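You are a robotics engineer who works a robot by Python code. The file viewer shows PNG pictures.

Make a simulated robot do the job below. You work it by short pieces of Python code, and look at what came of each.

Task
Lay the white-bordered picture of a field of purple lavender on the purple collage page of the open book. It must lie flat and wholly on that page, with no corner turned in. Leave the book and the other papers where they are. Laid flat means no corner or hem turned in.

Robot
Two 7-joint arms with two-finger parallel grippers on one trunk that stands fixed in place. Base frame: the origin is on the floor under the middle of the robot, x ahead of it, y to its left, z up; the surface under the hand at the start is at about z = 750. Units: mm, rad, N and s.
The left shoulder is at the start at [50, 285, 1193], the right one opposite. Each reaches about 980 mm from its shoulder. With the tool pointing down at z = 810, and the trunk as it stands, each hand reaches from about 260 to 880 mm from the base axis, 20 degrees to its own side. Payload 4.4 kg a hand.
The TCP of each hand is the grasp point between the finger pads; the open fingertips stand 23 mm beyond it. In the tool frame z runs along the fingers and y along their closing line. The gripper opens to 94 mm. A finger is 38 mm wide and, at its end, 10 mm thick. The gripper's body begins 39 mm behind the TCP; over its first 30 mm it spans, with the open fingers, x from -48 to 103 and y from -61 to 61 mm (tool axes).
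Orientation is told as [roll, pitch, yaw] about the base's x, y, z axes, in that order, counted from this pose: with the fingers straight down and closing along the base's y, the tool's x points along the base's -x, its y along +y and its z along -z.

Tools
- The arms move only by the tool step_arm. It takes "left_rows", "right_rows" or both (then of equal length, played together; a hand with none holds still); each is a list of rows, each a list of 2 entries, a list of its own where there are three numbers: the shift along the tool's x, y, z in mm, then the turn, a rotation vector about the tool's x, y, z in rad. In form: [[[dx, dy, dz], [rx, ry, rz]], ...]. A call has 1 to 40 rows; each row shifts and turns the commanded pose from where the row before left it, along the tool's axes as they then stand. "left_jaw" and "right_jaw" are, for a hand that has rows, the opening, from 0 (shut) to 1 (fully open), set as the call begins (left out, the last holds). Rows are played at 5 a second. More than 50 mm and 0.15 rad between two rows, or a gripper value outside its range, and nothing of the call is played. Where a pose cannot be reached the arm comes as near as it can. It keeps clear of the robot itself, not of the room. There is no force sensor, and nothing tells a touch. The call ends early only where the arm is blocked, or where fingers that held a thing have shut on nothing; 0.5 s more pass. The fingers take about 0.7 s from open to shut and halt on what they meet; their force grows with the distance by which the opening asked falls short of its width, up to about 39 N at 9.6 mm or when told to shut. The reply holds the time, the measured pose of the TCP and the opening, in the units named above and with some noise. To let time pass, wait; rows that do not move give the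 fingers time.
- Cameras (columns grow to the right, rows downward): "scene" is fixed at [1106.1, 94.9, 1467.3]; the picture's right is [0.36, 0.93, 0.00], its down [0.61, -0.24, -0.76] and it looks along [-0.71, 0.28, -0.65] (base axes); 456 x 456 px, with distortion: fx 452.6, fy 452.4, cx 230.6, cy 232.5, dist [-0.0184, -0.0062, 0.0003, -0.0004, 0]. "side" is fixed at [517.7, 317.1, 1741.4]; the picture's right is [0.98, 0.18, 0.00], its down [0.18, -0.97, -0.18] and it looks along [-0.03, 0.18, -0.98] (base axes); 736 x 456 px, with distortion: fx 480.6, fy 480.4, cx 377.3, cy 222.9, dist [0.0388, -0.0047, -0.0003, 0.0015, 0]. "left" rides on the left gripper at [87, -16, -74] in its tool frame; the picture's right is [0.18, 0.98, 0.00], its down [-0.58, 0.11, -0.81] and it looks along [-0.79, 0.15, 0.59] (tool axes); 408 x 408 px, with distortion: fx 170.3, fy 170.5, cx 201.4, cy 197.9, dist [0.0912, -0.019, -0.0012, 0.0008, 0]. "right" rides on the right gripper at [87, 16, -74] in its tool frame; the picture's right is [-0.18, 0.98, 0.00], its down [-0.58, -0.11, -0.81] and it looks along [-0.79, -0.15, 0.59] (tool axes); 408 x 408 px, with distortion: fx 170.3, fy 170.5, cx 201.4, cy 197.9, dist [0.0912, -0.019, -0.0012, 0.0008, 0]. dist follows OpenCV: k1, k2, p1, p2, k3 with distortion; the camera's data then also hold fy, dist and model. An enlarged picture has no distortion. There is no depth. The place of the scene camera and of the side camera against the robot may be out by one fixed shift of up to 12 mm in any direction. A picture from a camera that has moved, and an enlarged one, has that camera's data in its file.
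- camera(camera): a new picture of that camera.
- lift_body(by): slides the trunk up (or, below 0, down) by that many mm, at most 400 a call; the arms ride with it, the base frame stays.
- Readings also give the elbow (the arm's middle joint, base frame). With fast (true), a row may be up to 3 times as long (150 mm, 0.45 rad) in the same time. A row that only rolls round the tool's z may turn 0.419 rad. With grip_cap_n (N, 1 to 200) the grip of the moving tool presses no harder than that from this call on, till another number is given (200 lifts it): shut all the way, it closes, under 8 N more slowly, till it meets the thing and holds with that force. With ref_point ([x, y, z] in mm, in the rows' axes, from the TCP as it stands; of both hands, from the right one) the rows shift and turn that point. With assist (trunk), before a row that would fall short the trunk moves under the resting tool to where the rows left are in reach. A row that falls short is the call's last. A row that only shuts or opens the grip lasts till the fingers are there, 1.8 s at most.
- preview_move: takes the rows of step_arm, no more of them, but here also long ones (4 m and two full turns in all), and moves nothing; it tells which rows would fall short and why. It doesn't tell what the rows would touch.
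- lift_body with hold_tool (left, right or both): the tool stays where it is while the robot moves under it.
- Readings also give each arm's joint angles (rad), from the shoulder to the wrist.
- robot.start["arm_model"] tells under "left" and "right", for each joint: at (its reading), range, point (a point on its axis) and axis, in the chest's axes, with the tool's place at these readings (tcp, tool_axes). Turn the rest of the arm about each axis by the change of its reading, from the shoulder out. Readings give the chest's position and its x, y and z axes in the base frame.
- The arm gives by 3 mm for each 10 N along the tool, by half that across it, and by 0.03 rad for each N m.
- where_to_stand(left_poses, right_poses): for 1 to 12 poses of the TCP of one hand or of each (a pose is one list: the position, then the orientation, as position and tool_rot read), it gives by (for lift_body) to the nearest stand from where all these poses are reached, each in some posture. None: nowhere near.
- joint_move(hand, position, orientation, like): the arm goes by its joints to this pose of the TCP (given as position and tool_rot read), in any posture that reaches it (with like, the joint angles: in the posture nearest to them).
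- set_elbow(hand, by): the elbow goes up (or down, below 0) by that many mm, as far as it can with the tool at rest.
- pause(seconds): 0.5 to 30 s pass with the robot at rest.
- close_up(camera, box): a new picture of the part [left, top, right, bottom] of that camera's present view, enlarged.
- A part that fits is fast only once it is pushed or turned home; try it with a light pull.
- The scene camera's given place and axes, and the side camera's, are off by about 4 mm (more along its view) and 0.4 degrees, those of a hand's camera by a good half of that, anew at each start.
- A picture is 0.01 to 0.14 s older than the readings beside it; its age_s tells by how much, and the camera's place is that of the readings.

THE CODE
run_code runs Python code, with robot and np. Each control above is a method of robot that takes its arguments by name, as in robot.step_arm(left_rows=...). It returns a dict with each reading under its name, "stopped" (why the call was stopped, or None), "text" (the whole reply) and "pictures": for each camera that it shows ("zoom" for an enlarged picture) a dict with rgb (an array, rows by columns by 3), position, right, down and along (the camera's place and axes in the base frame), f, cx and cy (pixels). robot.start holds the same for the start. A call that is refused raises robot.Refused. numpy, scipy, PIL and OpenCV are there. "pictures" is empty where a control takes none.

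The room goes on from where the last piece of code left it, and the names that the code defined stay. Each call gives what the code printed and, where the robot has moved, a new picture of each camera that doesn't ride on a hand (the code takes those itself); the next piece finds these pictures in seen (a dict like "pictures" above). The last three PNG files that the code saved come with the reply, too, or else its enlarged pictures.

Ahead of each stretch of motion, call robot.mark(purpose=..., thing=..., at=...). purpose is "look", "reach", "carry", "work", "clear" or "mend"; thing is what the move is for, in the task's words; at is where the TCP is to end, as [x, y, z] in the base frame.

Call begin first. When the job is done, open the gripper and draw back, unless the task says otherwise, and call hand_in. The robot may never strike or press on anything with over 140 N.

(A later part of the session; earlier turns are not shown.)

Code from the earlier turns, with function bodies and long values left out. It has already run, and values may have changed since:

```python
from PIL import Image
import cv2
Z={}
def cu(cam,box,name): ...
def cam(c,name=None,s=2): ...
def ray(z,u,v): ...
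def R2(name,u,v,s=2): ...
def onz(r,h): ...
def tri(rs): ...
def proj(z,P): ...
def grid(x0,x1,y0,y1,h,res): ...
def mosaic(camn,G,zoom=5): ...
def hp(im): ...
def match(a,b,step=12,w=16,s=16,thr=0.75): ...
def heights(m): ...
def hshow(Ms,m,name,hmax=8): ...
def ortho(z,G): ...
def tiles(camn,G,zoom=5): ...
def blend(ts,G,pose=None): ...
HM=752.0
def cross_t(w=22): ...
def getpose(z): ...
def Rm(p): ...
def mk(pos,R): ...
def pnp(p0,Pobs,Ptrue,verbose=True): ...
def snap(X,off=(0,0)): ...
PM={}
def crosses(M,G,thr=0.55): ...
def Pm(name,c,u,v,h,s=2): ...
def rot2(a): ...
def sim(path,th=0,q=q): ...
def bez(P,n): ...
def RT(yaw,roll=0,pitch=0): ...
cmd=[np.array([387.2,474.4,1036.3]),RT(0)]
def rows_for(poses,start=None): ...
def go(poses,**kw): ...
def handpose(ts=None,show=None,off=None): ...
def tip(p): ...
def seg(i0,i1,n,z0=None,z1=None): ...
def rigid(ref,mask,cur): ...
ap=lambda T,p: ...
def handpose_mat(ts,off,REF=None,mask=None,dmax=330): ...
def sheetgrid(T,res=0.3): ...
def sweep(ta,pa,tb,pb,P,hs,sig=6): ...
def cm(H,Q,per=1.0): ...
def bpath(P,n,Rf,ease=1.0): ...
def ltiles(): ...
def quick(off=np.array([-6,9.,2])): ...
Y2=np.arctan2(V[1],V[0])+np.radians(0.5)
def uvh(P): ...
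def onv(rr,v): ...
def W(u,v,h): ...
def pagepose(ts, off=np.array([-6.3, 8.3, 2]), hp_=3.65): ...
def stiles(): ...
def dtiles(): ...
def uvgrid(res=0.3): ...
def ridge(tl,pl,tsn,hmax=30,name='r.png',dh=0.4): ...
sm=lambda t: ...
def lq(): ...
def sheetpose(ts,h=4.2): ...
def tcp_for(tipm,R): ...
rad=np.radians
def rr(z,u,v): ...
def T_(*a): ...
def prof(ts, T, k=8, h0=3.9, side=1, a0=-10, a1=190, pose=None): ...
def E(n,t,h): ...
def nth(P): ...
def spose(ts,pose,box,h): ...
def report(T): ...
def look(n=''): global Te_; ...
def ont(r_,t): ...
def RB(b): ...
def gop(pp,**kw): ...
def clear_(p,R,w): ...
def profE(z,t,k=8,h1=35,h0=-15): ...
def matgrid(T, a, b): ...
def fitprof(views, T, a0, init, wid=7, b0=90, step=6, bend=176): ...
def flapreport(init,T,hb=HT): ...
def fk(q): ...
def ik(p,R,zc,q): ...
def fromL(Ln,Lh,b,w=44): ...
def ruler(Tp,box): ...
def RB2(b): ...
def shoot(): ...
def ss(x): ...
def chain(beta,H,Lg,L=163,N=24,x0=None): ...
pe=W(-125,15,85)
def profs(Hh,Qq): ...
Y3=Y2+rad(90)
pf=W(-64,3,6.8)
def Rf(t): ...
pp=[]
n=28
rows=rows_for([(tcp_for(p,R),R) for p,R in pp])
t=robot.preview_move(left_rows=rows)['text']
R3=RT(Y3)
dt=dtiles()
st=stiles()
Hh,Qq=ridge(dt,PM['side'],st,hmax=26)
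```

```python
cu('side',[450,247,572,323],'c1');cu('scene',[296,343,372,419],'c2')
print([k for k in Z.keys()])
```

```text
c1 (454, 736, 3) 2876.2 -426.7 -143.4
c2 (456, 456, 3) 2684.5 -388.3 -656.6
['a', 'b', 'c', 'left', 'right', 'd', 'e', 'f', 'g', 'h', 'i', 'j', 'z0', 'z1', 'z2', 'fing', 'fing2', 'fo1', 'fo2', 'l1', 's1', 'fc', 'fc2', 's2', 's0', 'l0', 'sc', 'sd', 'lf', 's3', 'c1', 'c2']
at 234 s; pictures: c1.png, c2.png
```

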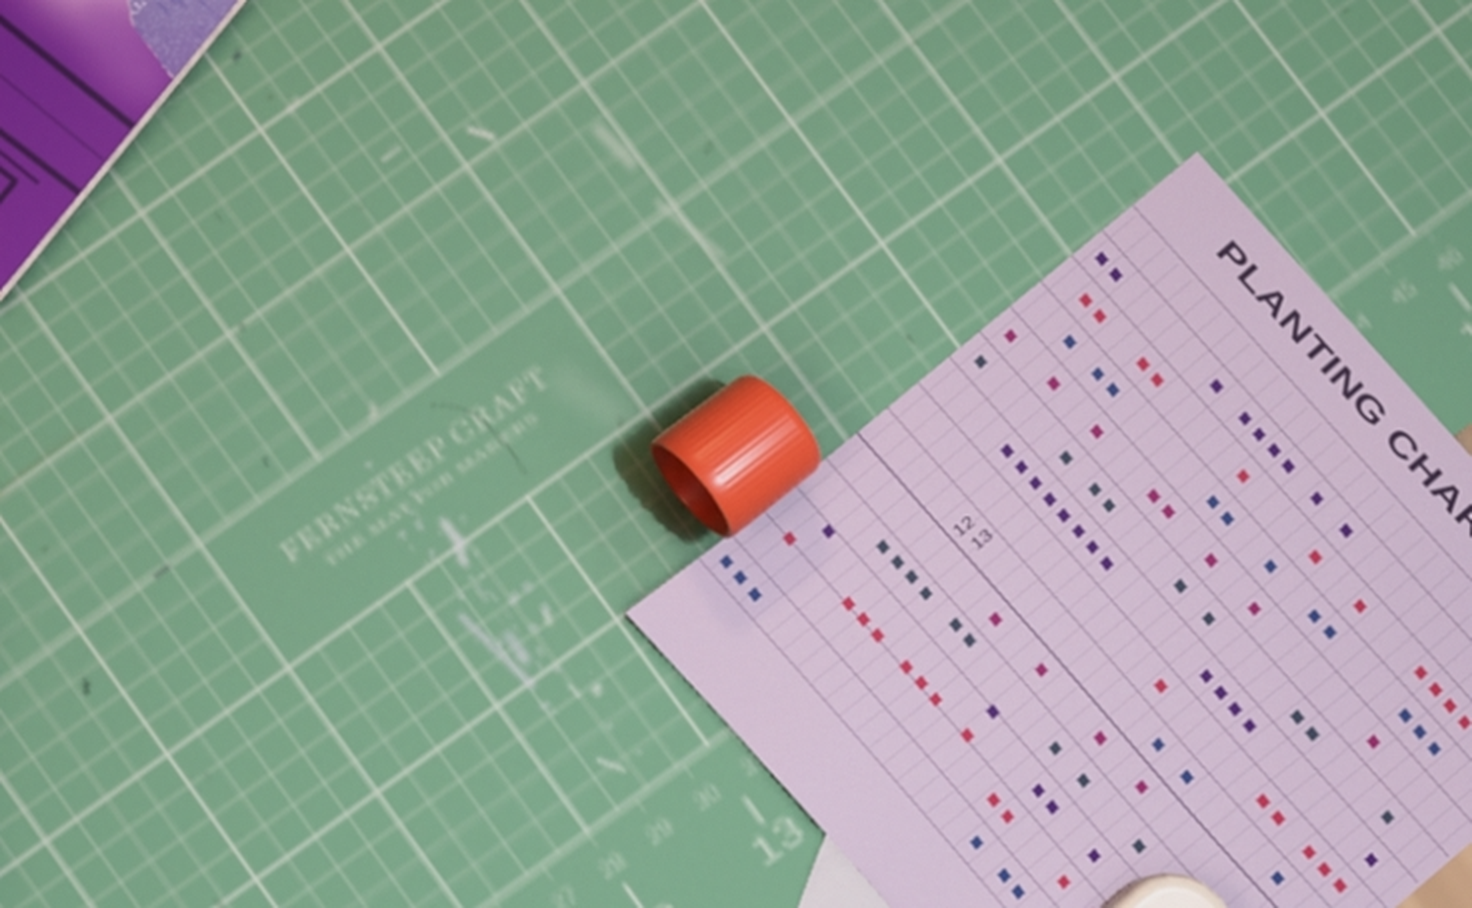

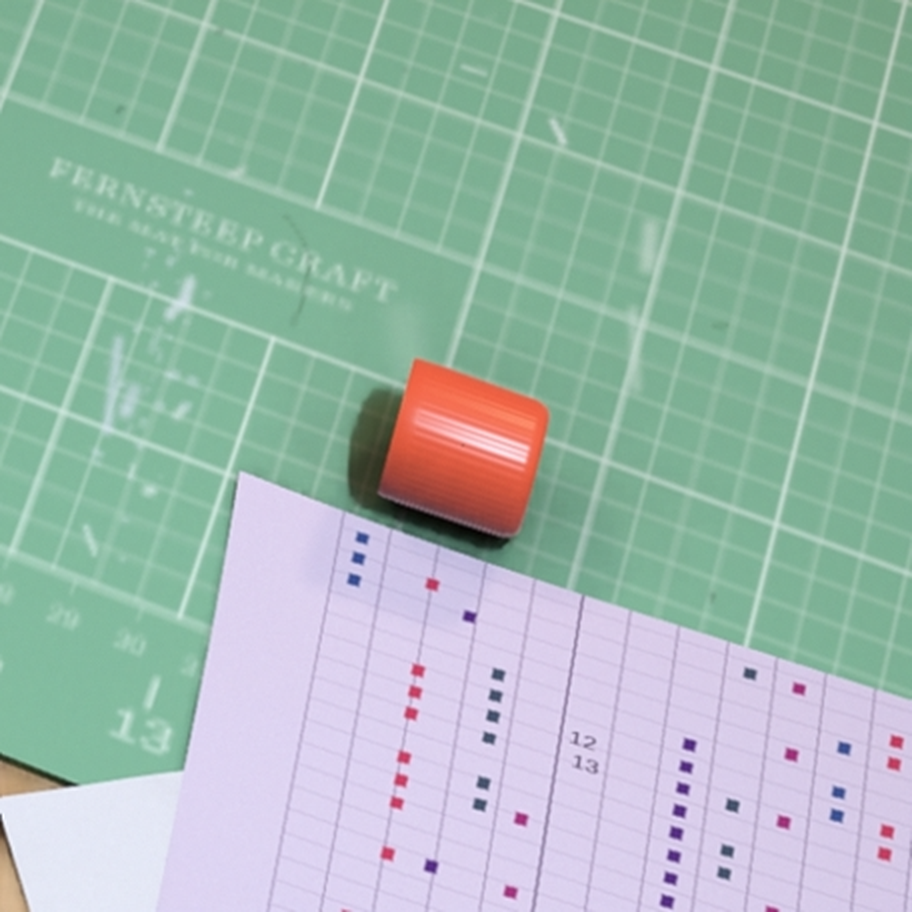

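```python
zd={**Z['c1'],**PM['side']};zs={**Z['c2'],**PM['scene']}
A=tri([rr(zd,692,493),rr(zs,397,427)]);B=tri([rr(zd,785,418),rr(zs,534,472)])
print(A,B);ax=B[0]-A[0];print('len',np.linalg.norm(ax),'yaw',np.degrees(np.arctan2(ax[1],ax[0])))
capc=(A[0]+B[0])/2;print(capc,uvh(capc))
print('dia',np.linalg.norm(onz(rr(zd,655,450),762.5)-onz(rr(zd,729,536),762.5)))
for a,b in [((655,448),(743,377)),((730,536),(817,466))]:
    d=onz(rr(zd,*b),762.5)-onz(rr(zd,*a),762.5);print(np.degrees(np.arctan2(d[1],d[0])))
print('chart edge',onz(rr(zd,627,613),752.5),onz(rr(zd,1198,153),752.5))
# early pictures that show the original cap
ims=[]
for k in ['a','b','c','d','e','f','g','h','i','j','z0','z1','z2']:
    z=Z[k];c='side' if abs(z['position'][2]-1741)<20 else 'scene' if abs(z['position'][2]-1467)<20 else None
    if c is None: continue
    q=np.array(proj({**z,**PM[c]},np.array([697,492,762.5]))).ravel();print(k,c,z['f'],q,z['rgb'].shape)
```

```text
(array([765.27, 412.41, 762.56]), [0.3, 0.3]) (array([778.93, 427.58, 762.57]), [0.1, 0.1])
len 20.415912363620055 yaw 47.98423628897632
[772.1  419.99 762.56] [-27.17 225.68  10.56]
dia 18.587400886792125
48.19014736575894
47.99474323321429
chart edge [759.51 391.1  752.5 ] [845.45 486.65 752.5 ]
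a scene 2704.9 [702.06 274.97] (456, 456, 3)
b side 2879.4 [ 594.94 -128.91] (454, 736, 3)
d scene 1204.1 [232.43 309.1 ] (456, 456, 3)
e scene 2704.9 [1049.46  184.87] (456, 456, 3)
f side 2885.5 [ 715.42 -427.95] (454, 736, 3)
g side 2882.4 [ 863.77 -189.28] (454, 736, 3)
z0 side 1568.1 [592.29 -53.98] (454, 736, 3)
z1 scene 1713.4 [672.41 249.69] (456, 456, 3)
z2 side 1041.7 [485.01 310.16] (454, 736, 3)
at 234 s; pictures: none, as the robot has not moved
```

```python
def crop(z,c,P,r=25,s=600):
    q=proj({**z,**PM[c]},P);x,y=int(q[0]),int(q[1])
    return np.array(Image.fromarray(z['rgb']).crop((x-r,y-r,x+r,y+r)).resize((s,s),Image.LANCZOS)),(x-r,y-r)
P0=np.array([697,492,762.5])
i1,o1=crop(Z['z2'],'side',P0);i2,o2=crop(Z['d'],'scene',P0)
Image.fromarray(np.hstack([i1,i2])).save('o.png');print(o1,o2)
```

```text
(460, 285) (207, 284)
at 234 s; pictures: o.png
```

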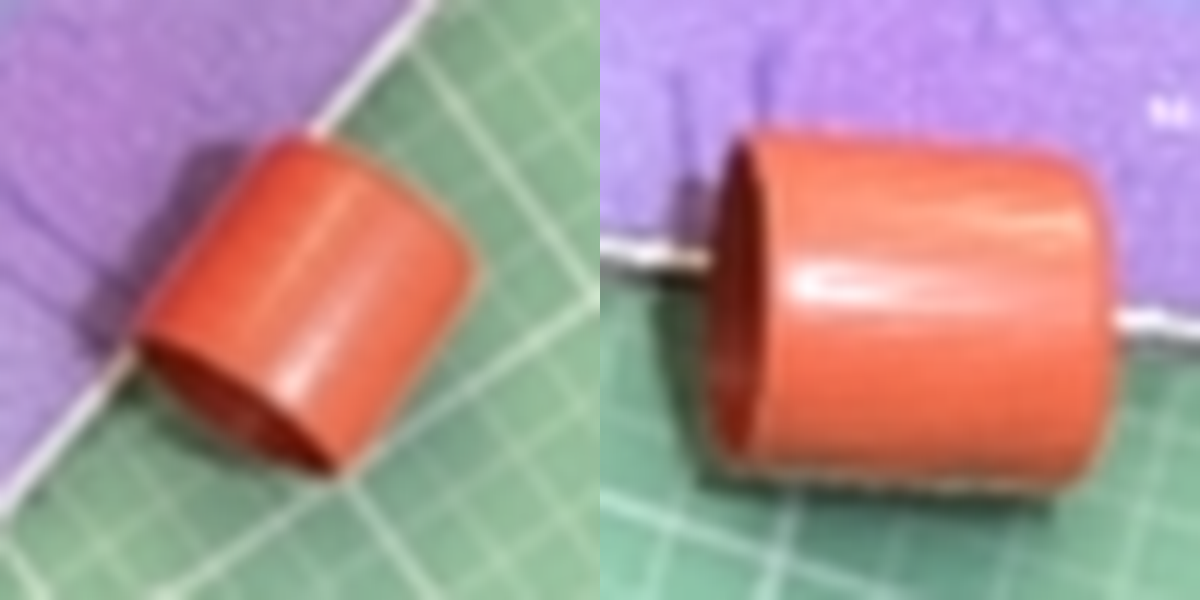

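```python
found=[]
def walk(name,o,d=0):
    if isinstance(o,dict):
        if 'rgb' in o and 'position' in o: found.append((name,o));return
        if d<4:
            for k,v in list(o.items()): walk(f'{name}[{k!r}]',v,d+1)
    elif isinstance(o,(list,tuple)) and d<4 and len(o)<500:
        for i,v in enumerate(o): walk(f'{name}[{i}]',v,d+1)
for k,v in list(globals().items()):
    if not k.startswith('_') and k not in('found','robot'): walk(k,v)
seen_id=set();cands=[]
for n_,z in found:
    if id(z['rgb']) in seen_id: continue
    seen_id.add(id(z['rgb']))
    c='side' if abs(z['position'][2]-1741)<20 else 'scene' if abs(z['position'][2]-1467)<20 else None
    zz={**z,**PM[c]} if c else {**z,'position':np.array(z['position'])-[-0.6,5.2,0]}
    dep=(P0-zz['position'])@np.array(zz['along'])
    if dep<=0: continue
    q=proj(zz,P0);h_,w_=z['rgb'].shape[:2]
    if 0<q[0]<w_-1 and 0<q[1]<h_-1:
        px=z['rgb'][int(q[1]),int(q[0])].astype(int)
        if px[0]>px[1]+40 and px[0]>px[2]+40: cands.append((z['f']/dep,n_,zz,q))
cands.sort(key=lambda t:-t[0])
for s,n_,zz,q in cands[:12]: print(round(s,2),n_,q)
ims=[]
for s,n_,zz,q in cands[:4]:
    r_=int(20*s);x,y=int(q[0]),int(q[1])
    ims.append(np.array(Image.fromarray(zz['rgb']).crop((x-r_,y-r_,x+r_,y+r_)).resize((400,400),Image.LANCZOS)))
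Image.fromarray(np.hstack(ims)).save('o.png')
ims=[]
for zz in (zd,zs):
    q=proj(zz,capc);x,y=int(q[0]),int(q[1]);r_=56
    ims.append(np.array(Image.fromarray(zz['rgb']).crop((x-r_,y-r_,x+r_,y+r_)).resize((672,672),Image.LANCZOS)))
Image.fromarray(np.hstack(ims)).save('o2.png')
```

```text
2.61 T0['scene'][9] [265.36 223.64]
2.43 T0['side'][6] [267.82 341.66]
1.4 Z['d'] [232.43 309.1 ]
1.31 T0['left'][8] [82.94 32.46]
1.31 T0['left'][7] [ 82.87 374.01]
1.06 z3 [485.01 310.16]
0.9 Z['j'] [138.18 327.62]
0.32 Z['left'] [190.59 183.  ]
at 234 s; pictures: o.png, o2.png
```

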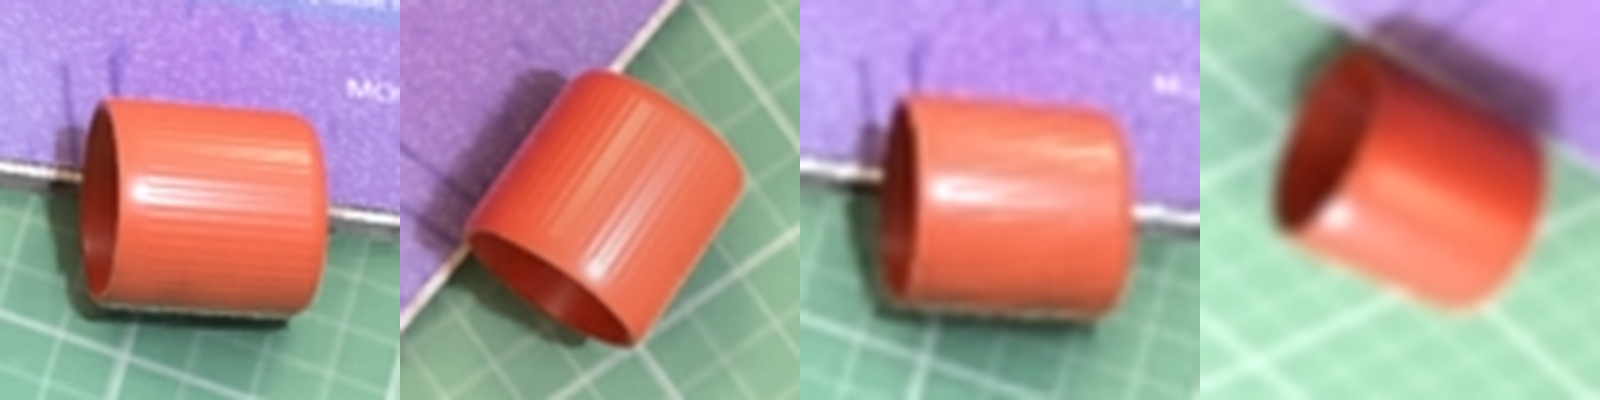

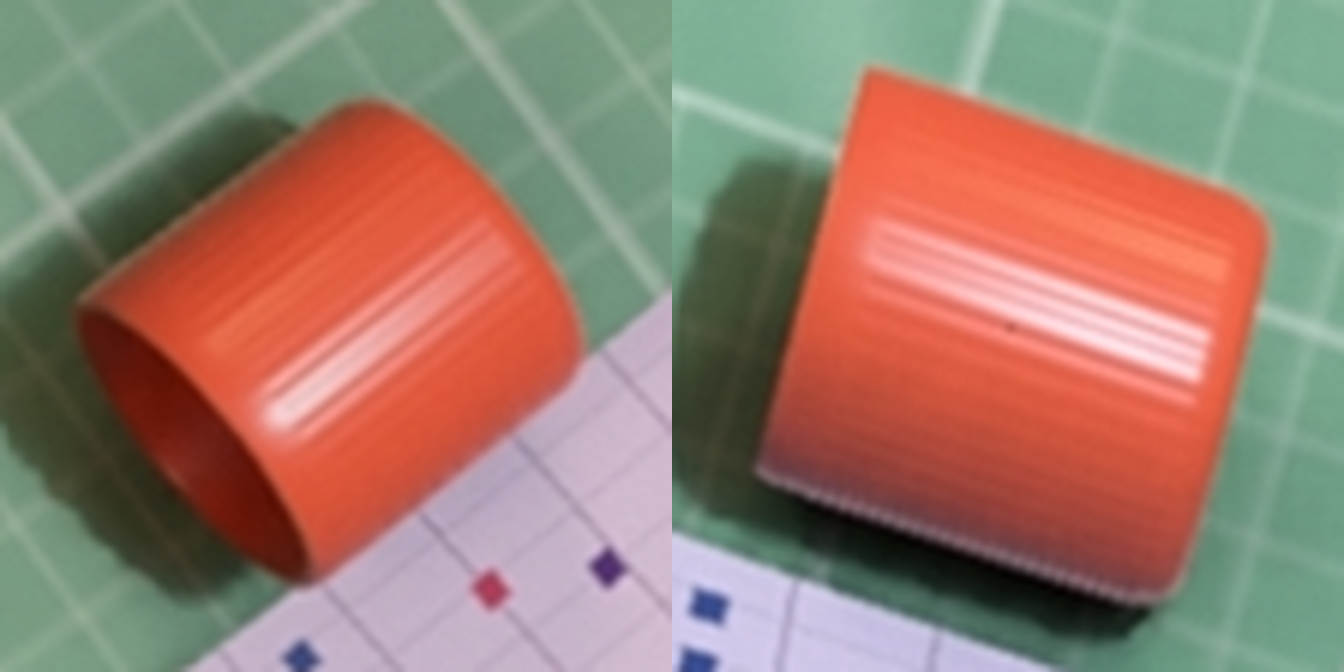

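```python
from scipy.optimize import least_squares
def outline(zz,P):
    q=proj(zz,P);x,y=int(q[0]),int(q[1]);r_=56;S=6
    im=np.array(Image.fromarray(zz['rgb']).crop((x-r_,y-r_,x+r_,y+r_)).resize((2*r_*S,)*2,Image.BICUBIC)).astype(float)
    m=((im[...,0]-np.maximum(im[...,1],im[...,2]))/(im[...,0]+15)>0.24).astype(np.uint8)
    cs_,_=cv2.findContours(m,cv2.RETR_EXTERNAL,cv2.CHAIN_APPROX_NONE);c=max(cs_,key=cv2.contourArea)
    v=im.astype(np.uint8).copy();cv2.drawContours(v,[c],-1,(0,0,255),1)
    return (c[:,0,:]+0.5)/S-0.5+[x-r_,y-r_],v
D=np.array([[np.cos(a),np.sin(a)] for a in np.linspace(0,2*np.pi,72,endpoint=False)])
def cyl(p):
    x,y,z,ya,r_,L,f_=p;a=np.array([np.cos(ya),np.sin(ya),0]);b=np.array([-a[1],a[0],0]);t=np.linspace(0,2*np.pi,120,endpoint=False)
    ring=np.outer(np.cos(t),b)+np.outer(np.sin(t),[0,0,1])
    pr=[(-L/2,r_)]+[(L/2-f_+f_*np.sin(q),r_-f_+f_*np.cos(q)) for q in np.linspace(0,np.pi/2,5)]
    return np.vstack([np.array([x,y,z])+s*a+q*ring for s,q in pr])
def fitcap(views,P,ya):
    O=[outline(z,P) for z in views]
    o=least_squares(lambda p:np.concatenate([(proj(z,cyl(p))@D.T).max(0)-(c[0]@D.T).max(0) for z,c in zip(views,O)]),[*P,ya,10,20,2],loss='soft_l1',f_scale=0.3)
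    print(o.x[:3],np.degrees(o.x[3]),o.x[4:],np.std(o.fun));return o.x,np.hstack([c[1] for c in O])
c0,v0=fitcap([cands[0][2],cands[1][2]],P0,rad(62));c1,v1=fitcap([zs,zd],capc,rad(48))
Image.fromarray(np.vstack([v0,v1])).resize((900,900)).save('o.png')
d=c1[:2]-c0[:2];print(d,np.linalg.norm(d),np.degrees(np.arctan2(d[1],d[0])),uvh(c0[:3]))
```

```text
[697.08 492.29 762.07] 64.15803505471429 [ 9.8  21.34  3.11] 1.0782600739783659
[771.91 420.27 762.6 ] 46.332418112471345 [ 9.78 20.51  2.25] 0.48783811818158723
[ 74.83 -72.02] 103.85998102796056 -43.90363924158698 [ -0.24 125.04  10.07]
at 234 s; pictures: o.png
```

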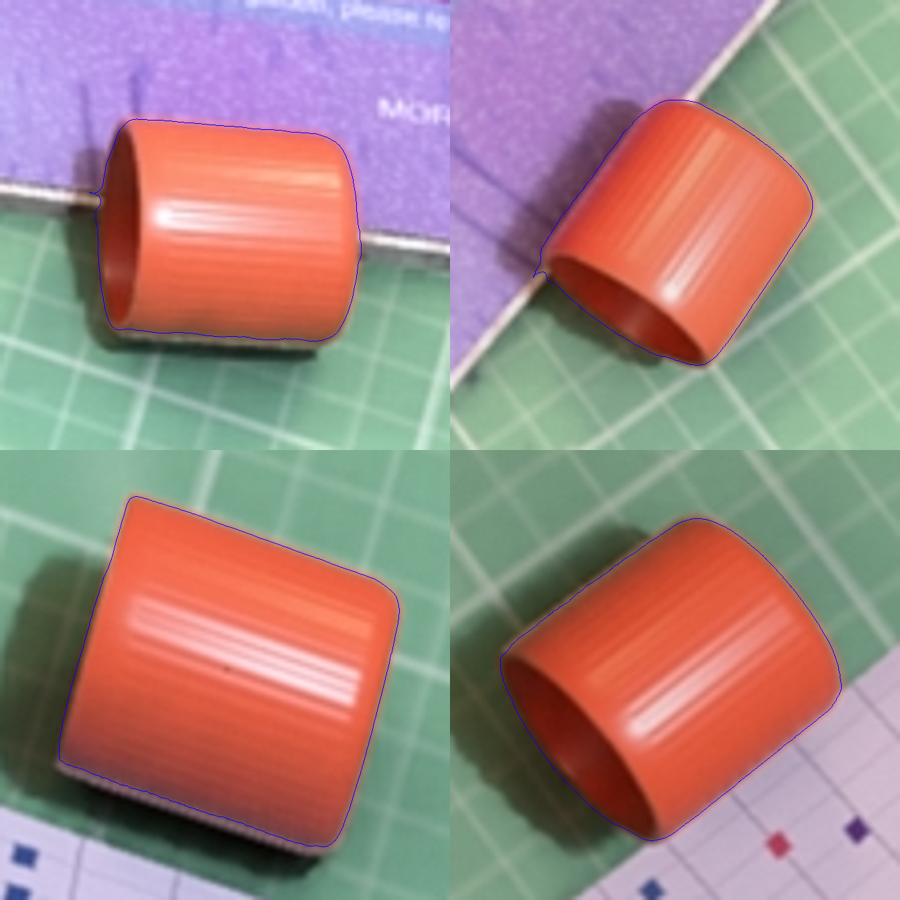

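```python
print(tri([rr(zd,627,613),rr(zs,240,472)]),tri([rr(zd,859,432),rr(zs,583,595)]))
YC=rad(47-90);RC=RT(YC);out=np.array([np.cos(YC),np.sin(YC),0])
pg=np.r_[771.9,420.1,HM+5.8]+4*out
ps=W(-60,10,50)
n=24;pp=[]
for i in range(1,n+1):
    s=ss(i/19);sz=ss((i-13)/11)
    p=ps+(pg-ps)*[s,s,sz]+[0,0,12*np.sin(np.pi*min(1,i/18))**2]
    pp.append((p,RT(Y3+(YC-Y3)*(0.6*ss(i/18)+0.4*min(1,i/18)))))
rows=rows_for([(tcp_for(p,R),R) for p,R in pp])
print(max(np.linalg.norm(r[0]) for r in rows),max(np.linalg.norm(r[1]) for r in rows))
print(np.array([p-pg for p,R in pp]).round(1)[13:])
print(robot.preview_move(left_rows=rows)['text'])
```

```text
(array([759.24, 391.03, 753.69]), [0.0, 0.0]) (array([794.16, 428.49, 752.72]), [0.1, 0.1])
17.485380955592458 0.13139577152099702
[[-35.5  13.4  48.1]
 [-23.7   9.   43.3]
 [-13.9   5.2  37.5]
 [ -6.4   2.4  31.3]
 [ -1.7   0.6  25.1]
 [  0.    0.   19.1]
 [  0.    0.   13.3]
 [  0.    0.    8.1]
 [  0.    0.    3.9]
 [  0.    0.    1. ]
 [  0.    0.    0. ]]
every row is in reach
at 234 s; pictures: scene, side
```

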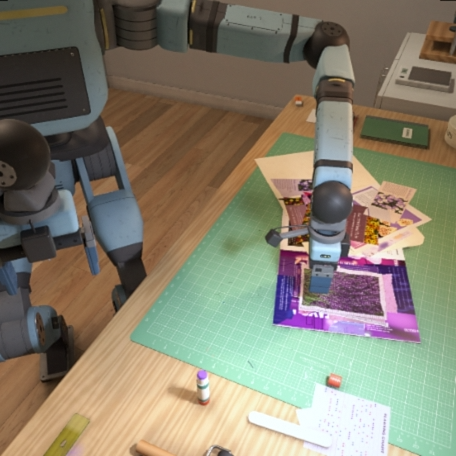

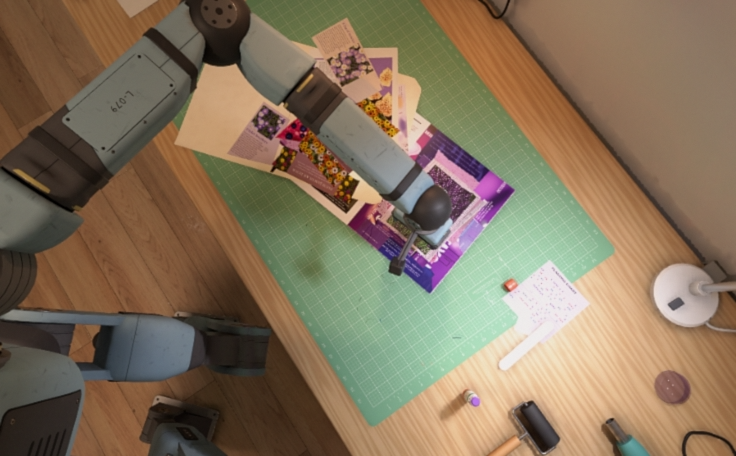

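```python
robot.mark(purpose='mend',thing='red cap that rolled away from the book',at=tcp_for(pg,RC).tolist())
r=gop(pp,left_jaw=0.44)
cu('left',[140,80,280,220],'l1');cu('scene',[286,325,382,421],'s1')
dt=dtiles();st=stiles()
Hh,Qq=ridge(dt,PM['side'],st,hmax=16)
```

```text
cmd [774.23 422.57 780.8 ] meas [774.2, 423.4, 781.1] [0.0, 0.001, -0.749] 40.9 stopped None t 239.6 chest [0.6, -0.3, 1194.9]
l1 (408, 408, 3) 504.1 179.8 339.0
s1 (456, 456, 3) 2127.5 -260.6 -435.5
at 240 s; pictures: scene, side, l1.png, s1.png, r.png
```

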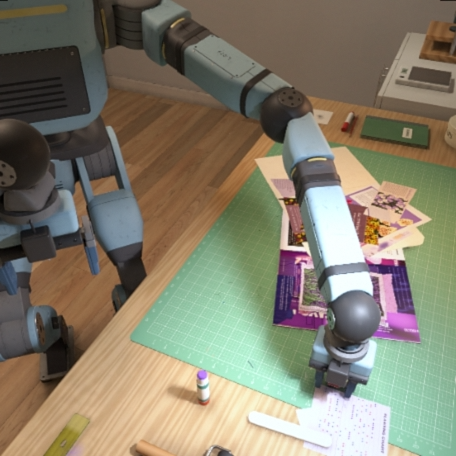

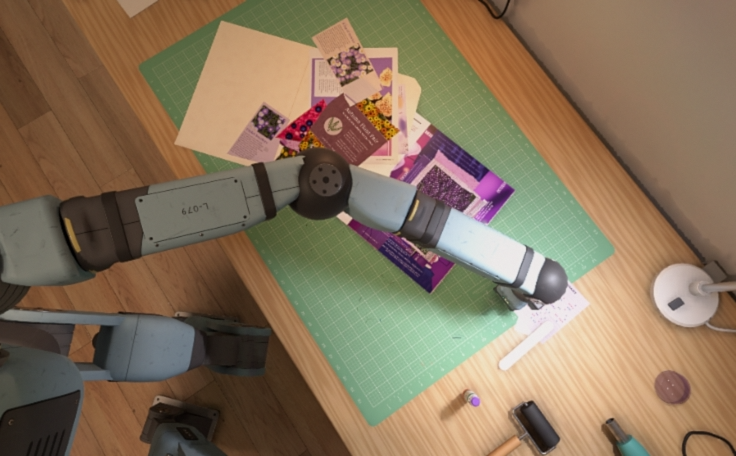

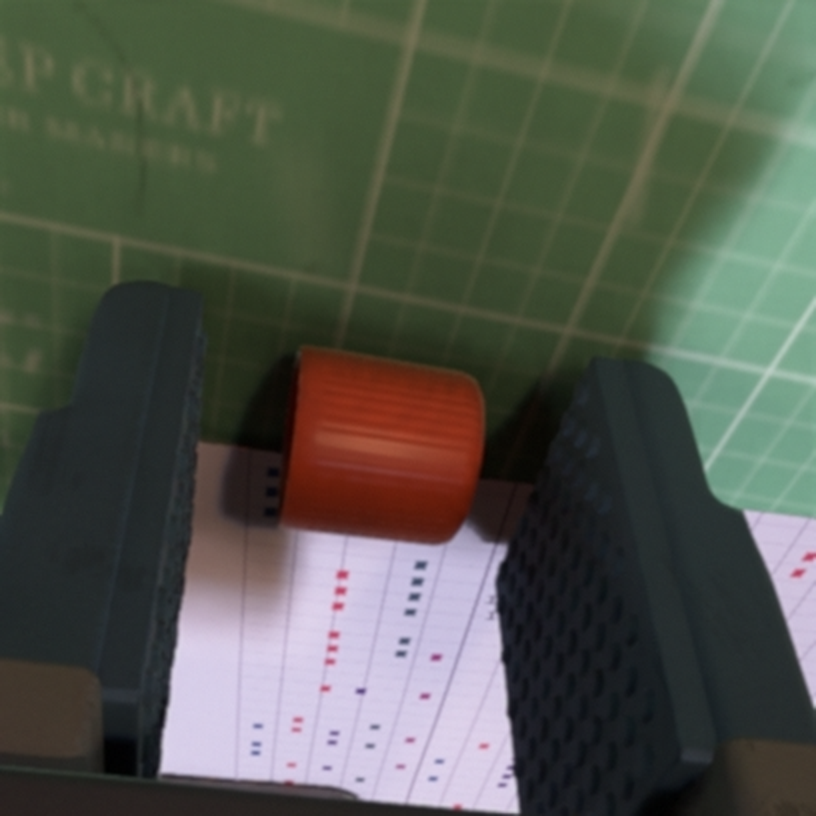

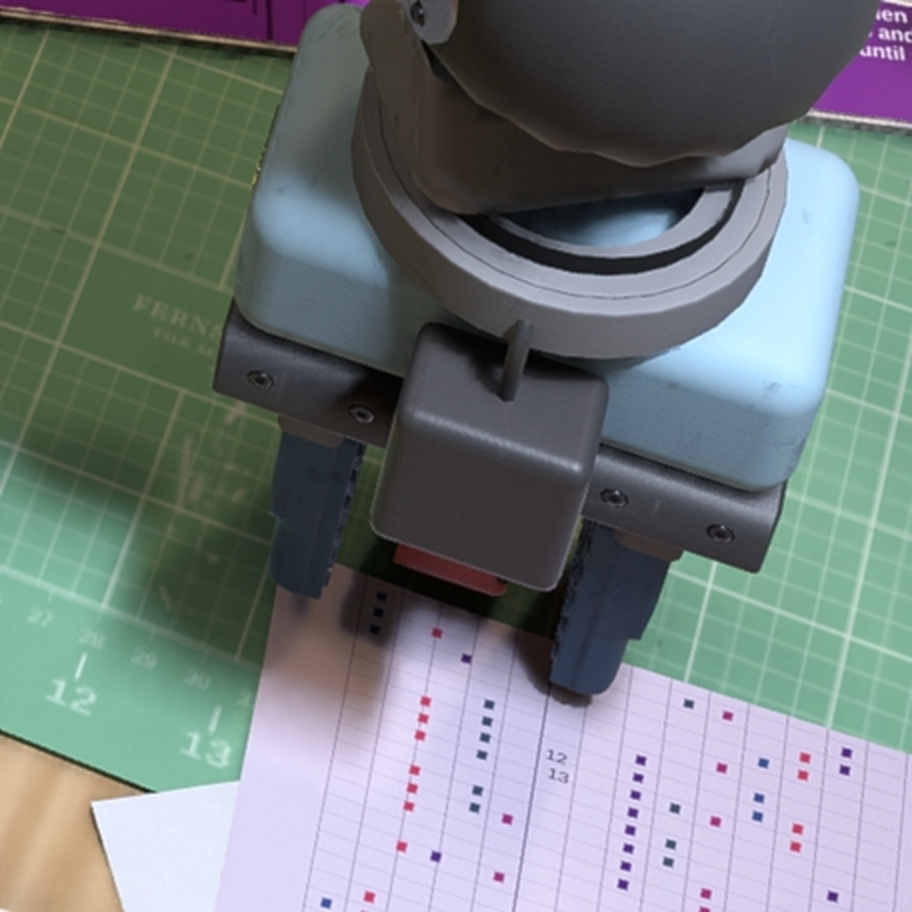

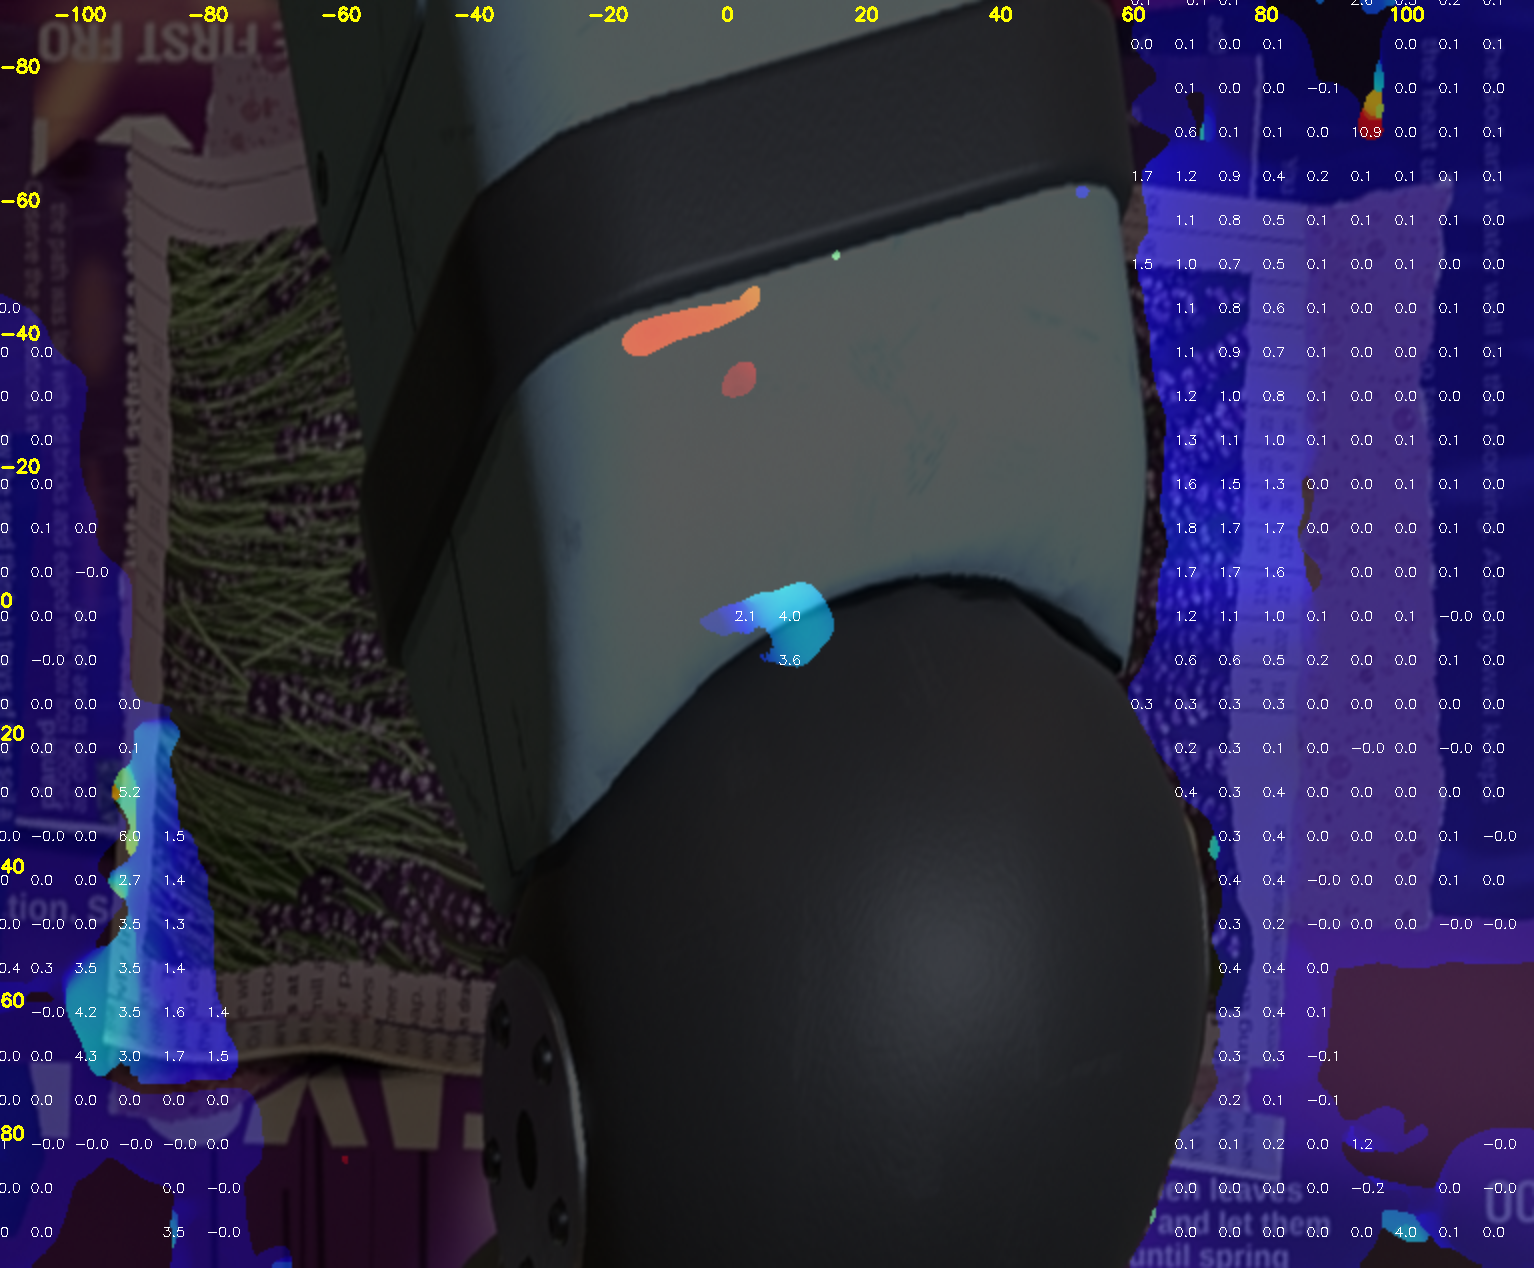

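```python
r=go([(cmd[0].copy(),cmd[1])],left_jaw=0,grip_cap_n=7)
cu('left',[140,80,280,220],'l1')
```

```text
cmd [774.23 422.57 780.8 ] meas [774.3, 423.4, 781.1] [0.0, 0.0, -0.749] 20.1 stopped None t 241.4 chest [0.6, -0.3, 1194.9]
l1 (408, 408, 3) 504.1 179.8 339.0
at 241 s; pictures: scene, side, l1.png
```

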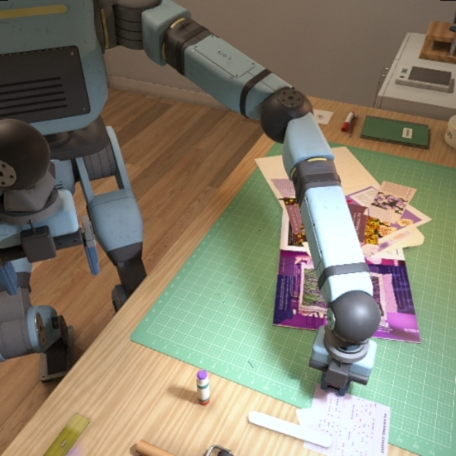

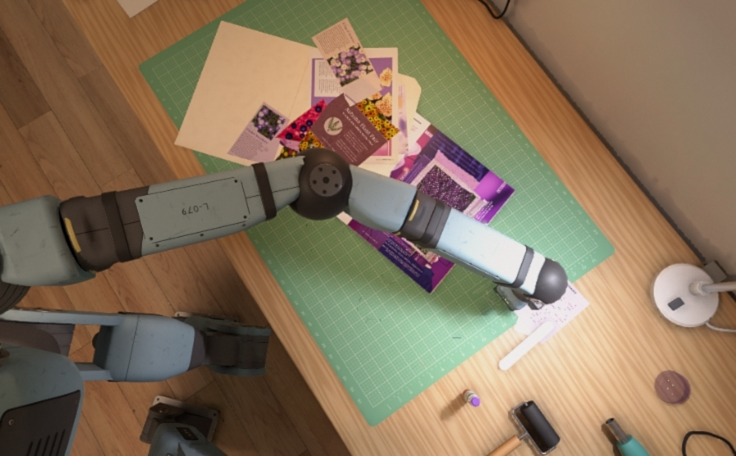

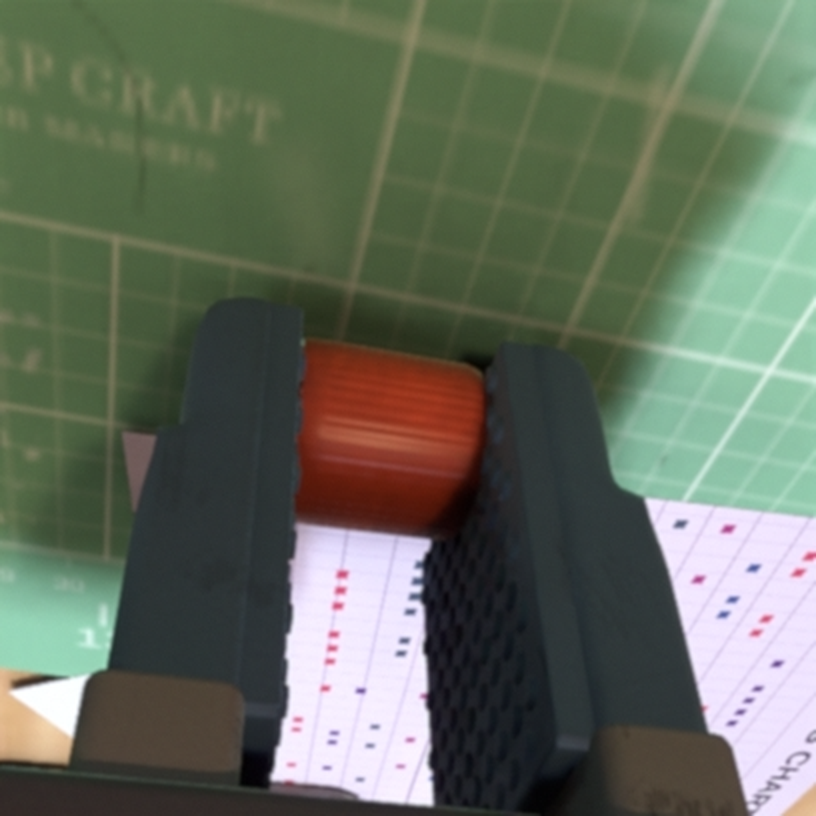

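```python
YP=rad(63-90);RP=RT(YP);outP=np.array([np.cos(YP),np.sin(YP),0]);axP=np.array([-outP[1],outP[0],0])
pq=np.r_[697.1,492.3,HM+5.7]+5.5*outP
print(uvh(pq))
robot.mark(purpose='mend',thing='red cap that rolled away from the book',at=tcp_for(pq,RP).tolist())
pp=bpath([pg,pg+[0,0,32],pq+[0,0,32],pq],16,lambda t:RT(YC+(YP-YC)*ss(t)))
r=gop(pp)
cu('left',[120,40,300,220],'l1');cu('scene',[296,285,392,381],'s1')
```

```text
[ -0.04 130.55   5.7 ]
cmd [701.4 495.  780.7] meas [700.3, 495.5, 780.6] [-0.002, 0.0, -0.472] 20.2 stopped None t 244.8 chest [-0.8, 0.1, 1192.3]
l1 (408, 408, 3) 395.4 185.4 350.8
s1 (456, 456, 3) 2132.9 -308.5 -247.4
at 245 s; pictures: scene, side, l1.png, s1.png
```

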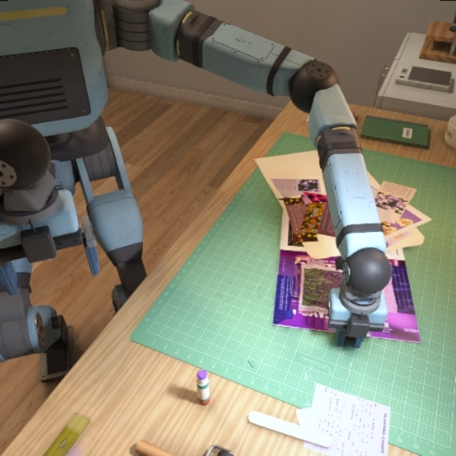

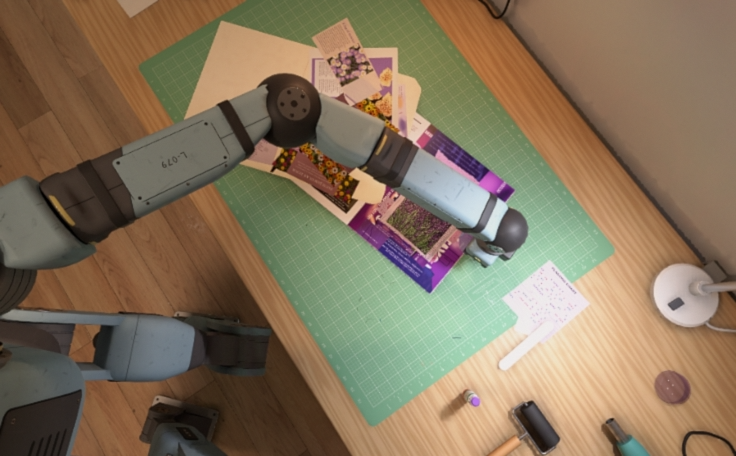

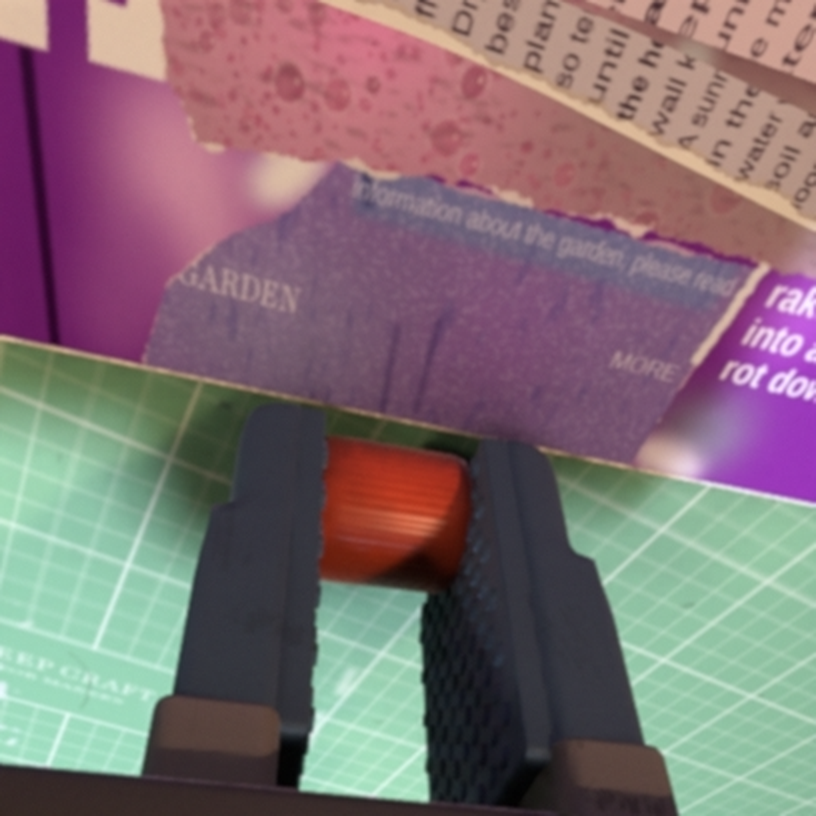

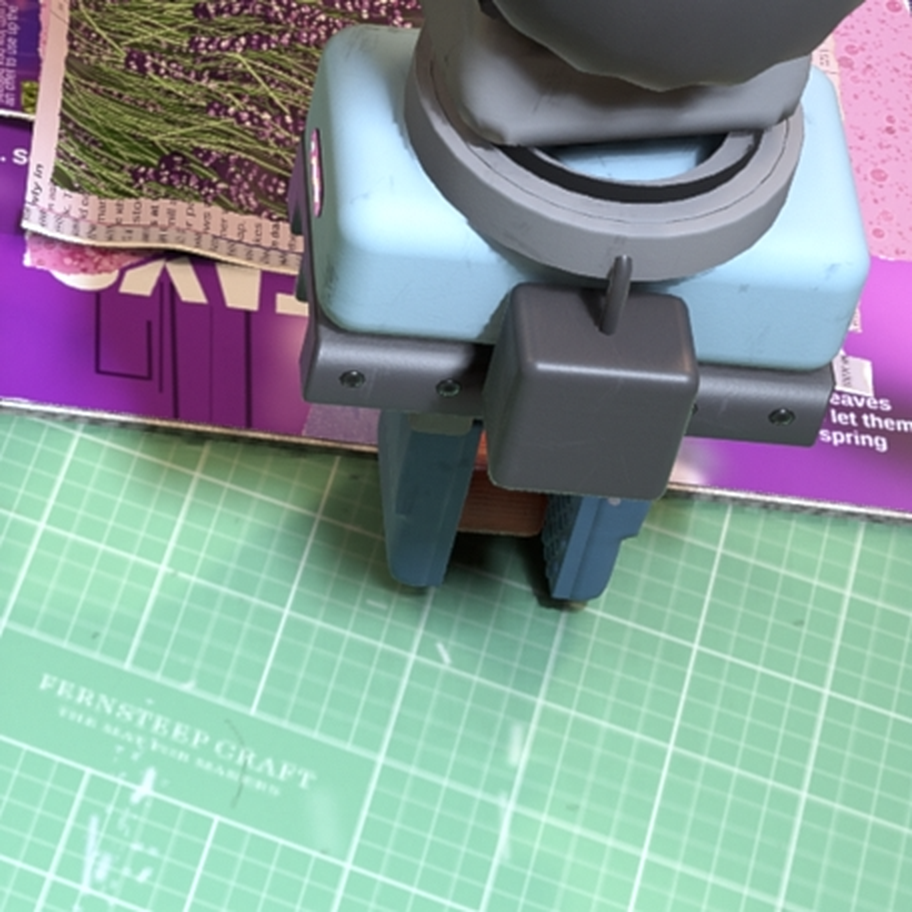

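```python
robot.mark(purpose='mend',thing='red cap that rolled away from the book',at=tcp_for(pq+[0,0,19],RP).tolist())
r=go([(cmd[0].copy(),cmd[1])],left_jaw=0.32)
r=gop([(pq+[0,0,19*ss(i/5)],RP) for i in range(1,6)])
cu('left',[120,40,300,220],'l1');cu('scene',[296,285,392,381],'s1')
```

```text
cmd [701.4 495.  780.7] meas [700.3, 495.5, 780.6] [0.0, 0.0, -0.467] 30.1 stopped None t 245.4 chest [-0.9, 0.1, 1192.3]
cmd [701.4 495.  799.7] meas [701.1, 496.1, 800.4] [0.0, 0.0, -0.467] 30.1 stopped None t 246.8 chest [-0.9, 0.1, 1192.3]
l1 (408, 408, 3) 395.4 185.4 350.8
s1 (456, 456, 3) 2132.9 -308.5 -247.4
at 247 s; pictures: scene, side, l1.png, s1.png
```

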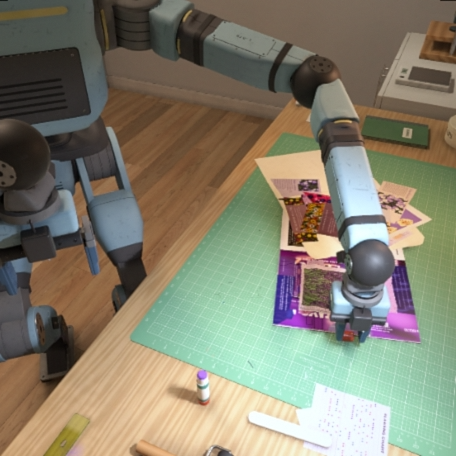

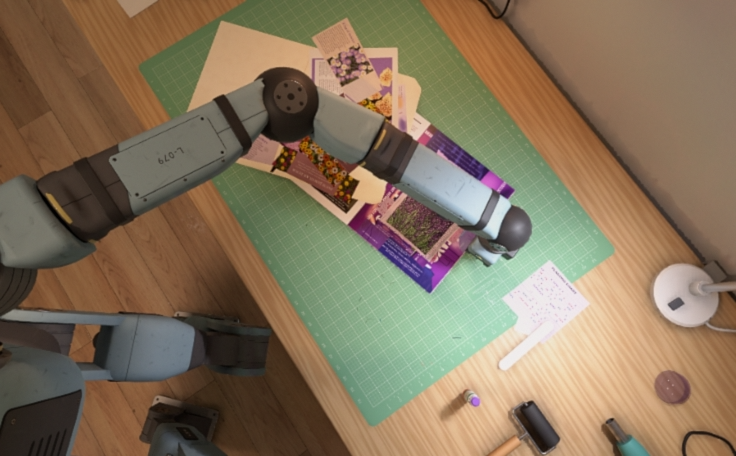

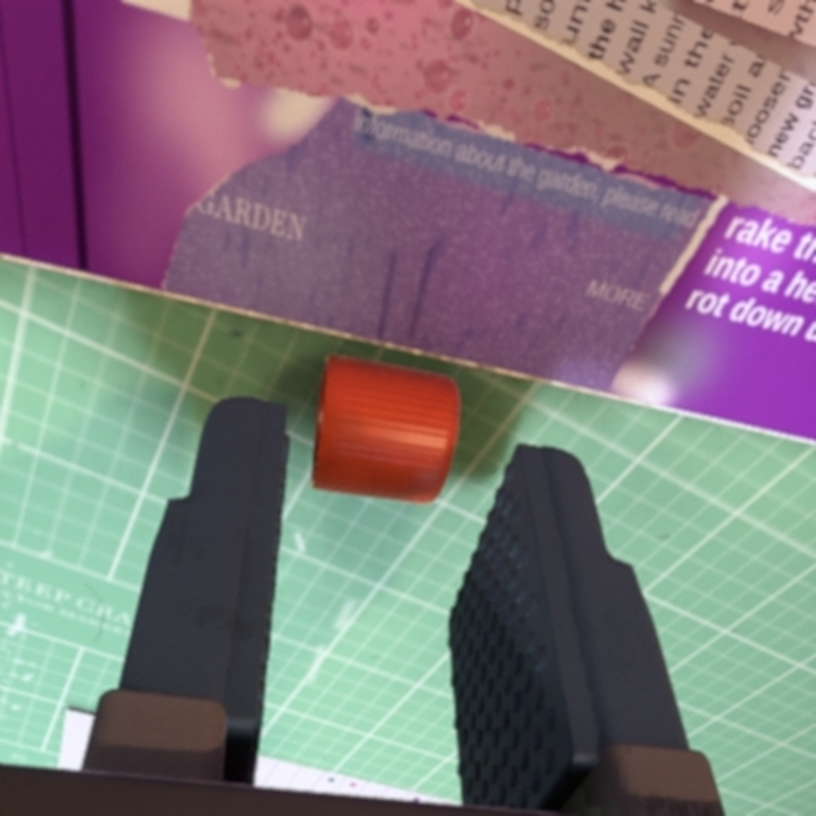

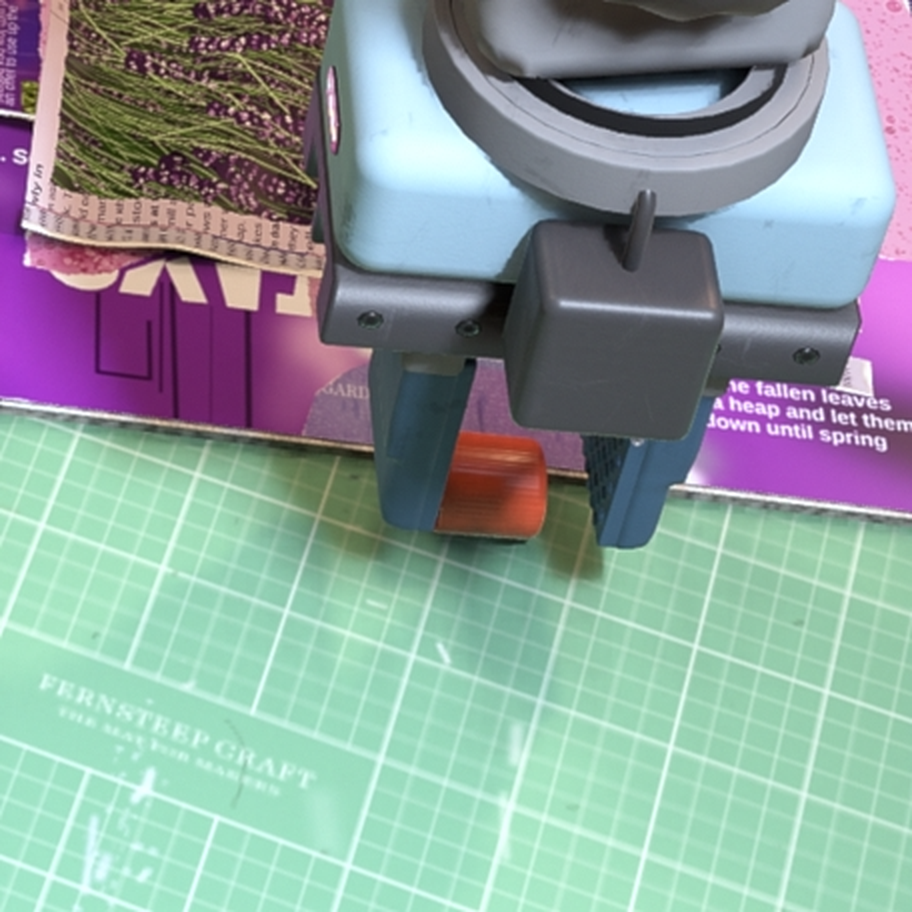

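```python
zl={**Z['l1']};zl['position']=np.array(zl['position'])-[-0.6,5.2,0]
print(onz(rr(zl,386,428),762.1), onz(rr({**Z['s1'],**PM['scene']},492,485),762.1))
cp=np.r_[696.3,492.6,HM]
p1=cp-11*outP+[0,0,19.0]
robot.mark(purpose='mend',thing='red cap that rolled away from the book',at=tcp_for(p1,RP).tolist())
p0_=pq+[0,0,19]
r=gop(bpath([p0_,p0_-12*outP+[0,0,2],p1+[0,0,7],p1],11,lambda t:RP),left_jaw=0,grip_cap_n=12)
cu('left',[120,40,300,220],'l1');cu('scene',[296,285,392,381],'s1')
```

```text
[691.54 495.62 762.1 ] [698.06 493.12 762.1 ]
cmd [685.9  502.79 794.  ] meas [685.2, 503.1, 795.1] [0.0, 0.0, -0.467] 0.8 stopped None t 250.8 chest [-0.9, 0.1, 1192.3]
l1 (408, 408, 3) 395.4 185.4 350.8
s1 (456, 456, 3) 2132.9 -308.5 -247.4
at 251 s; pictures: scene, side, l1.png, s1.png
```

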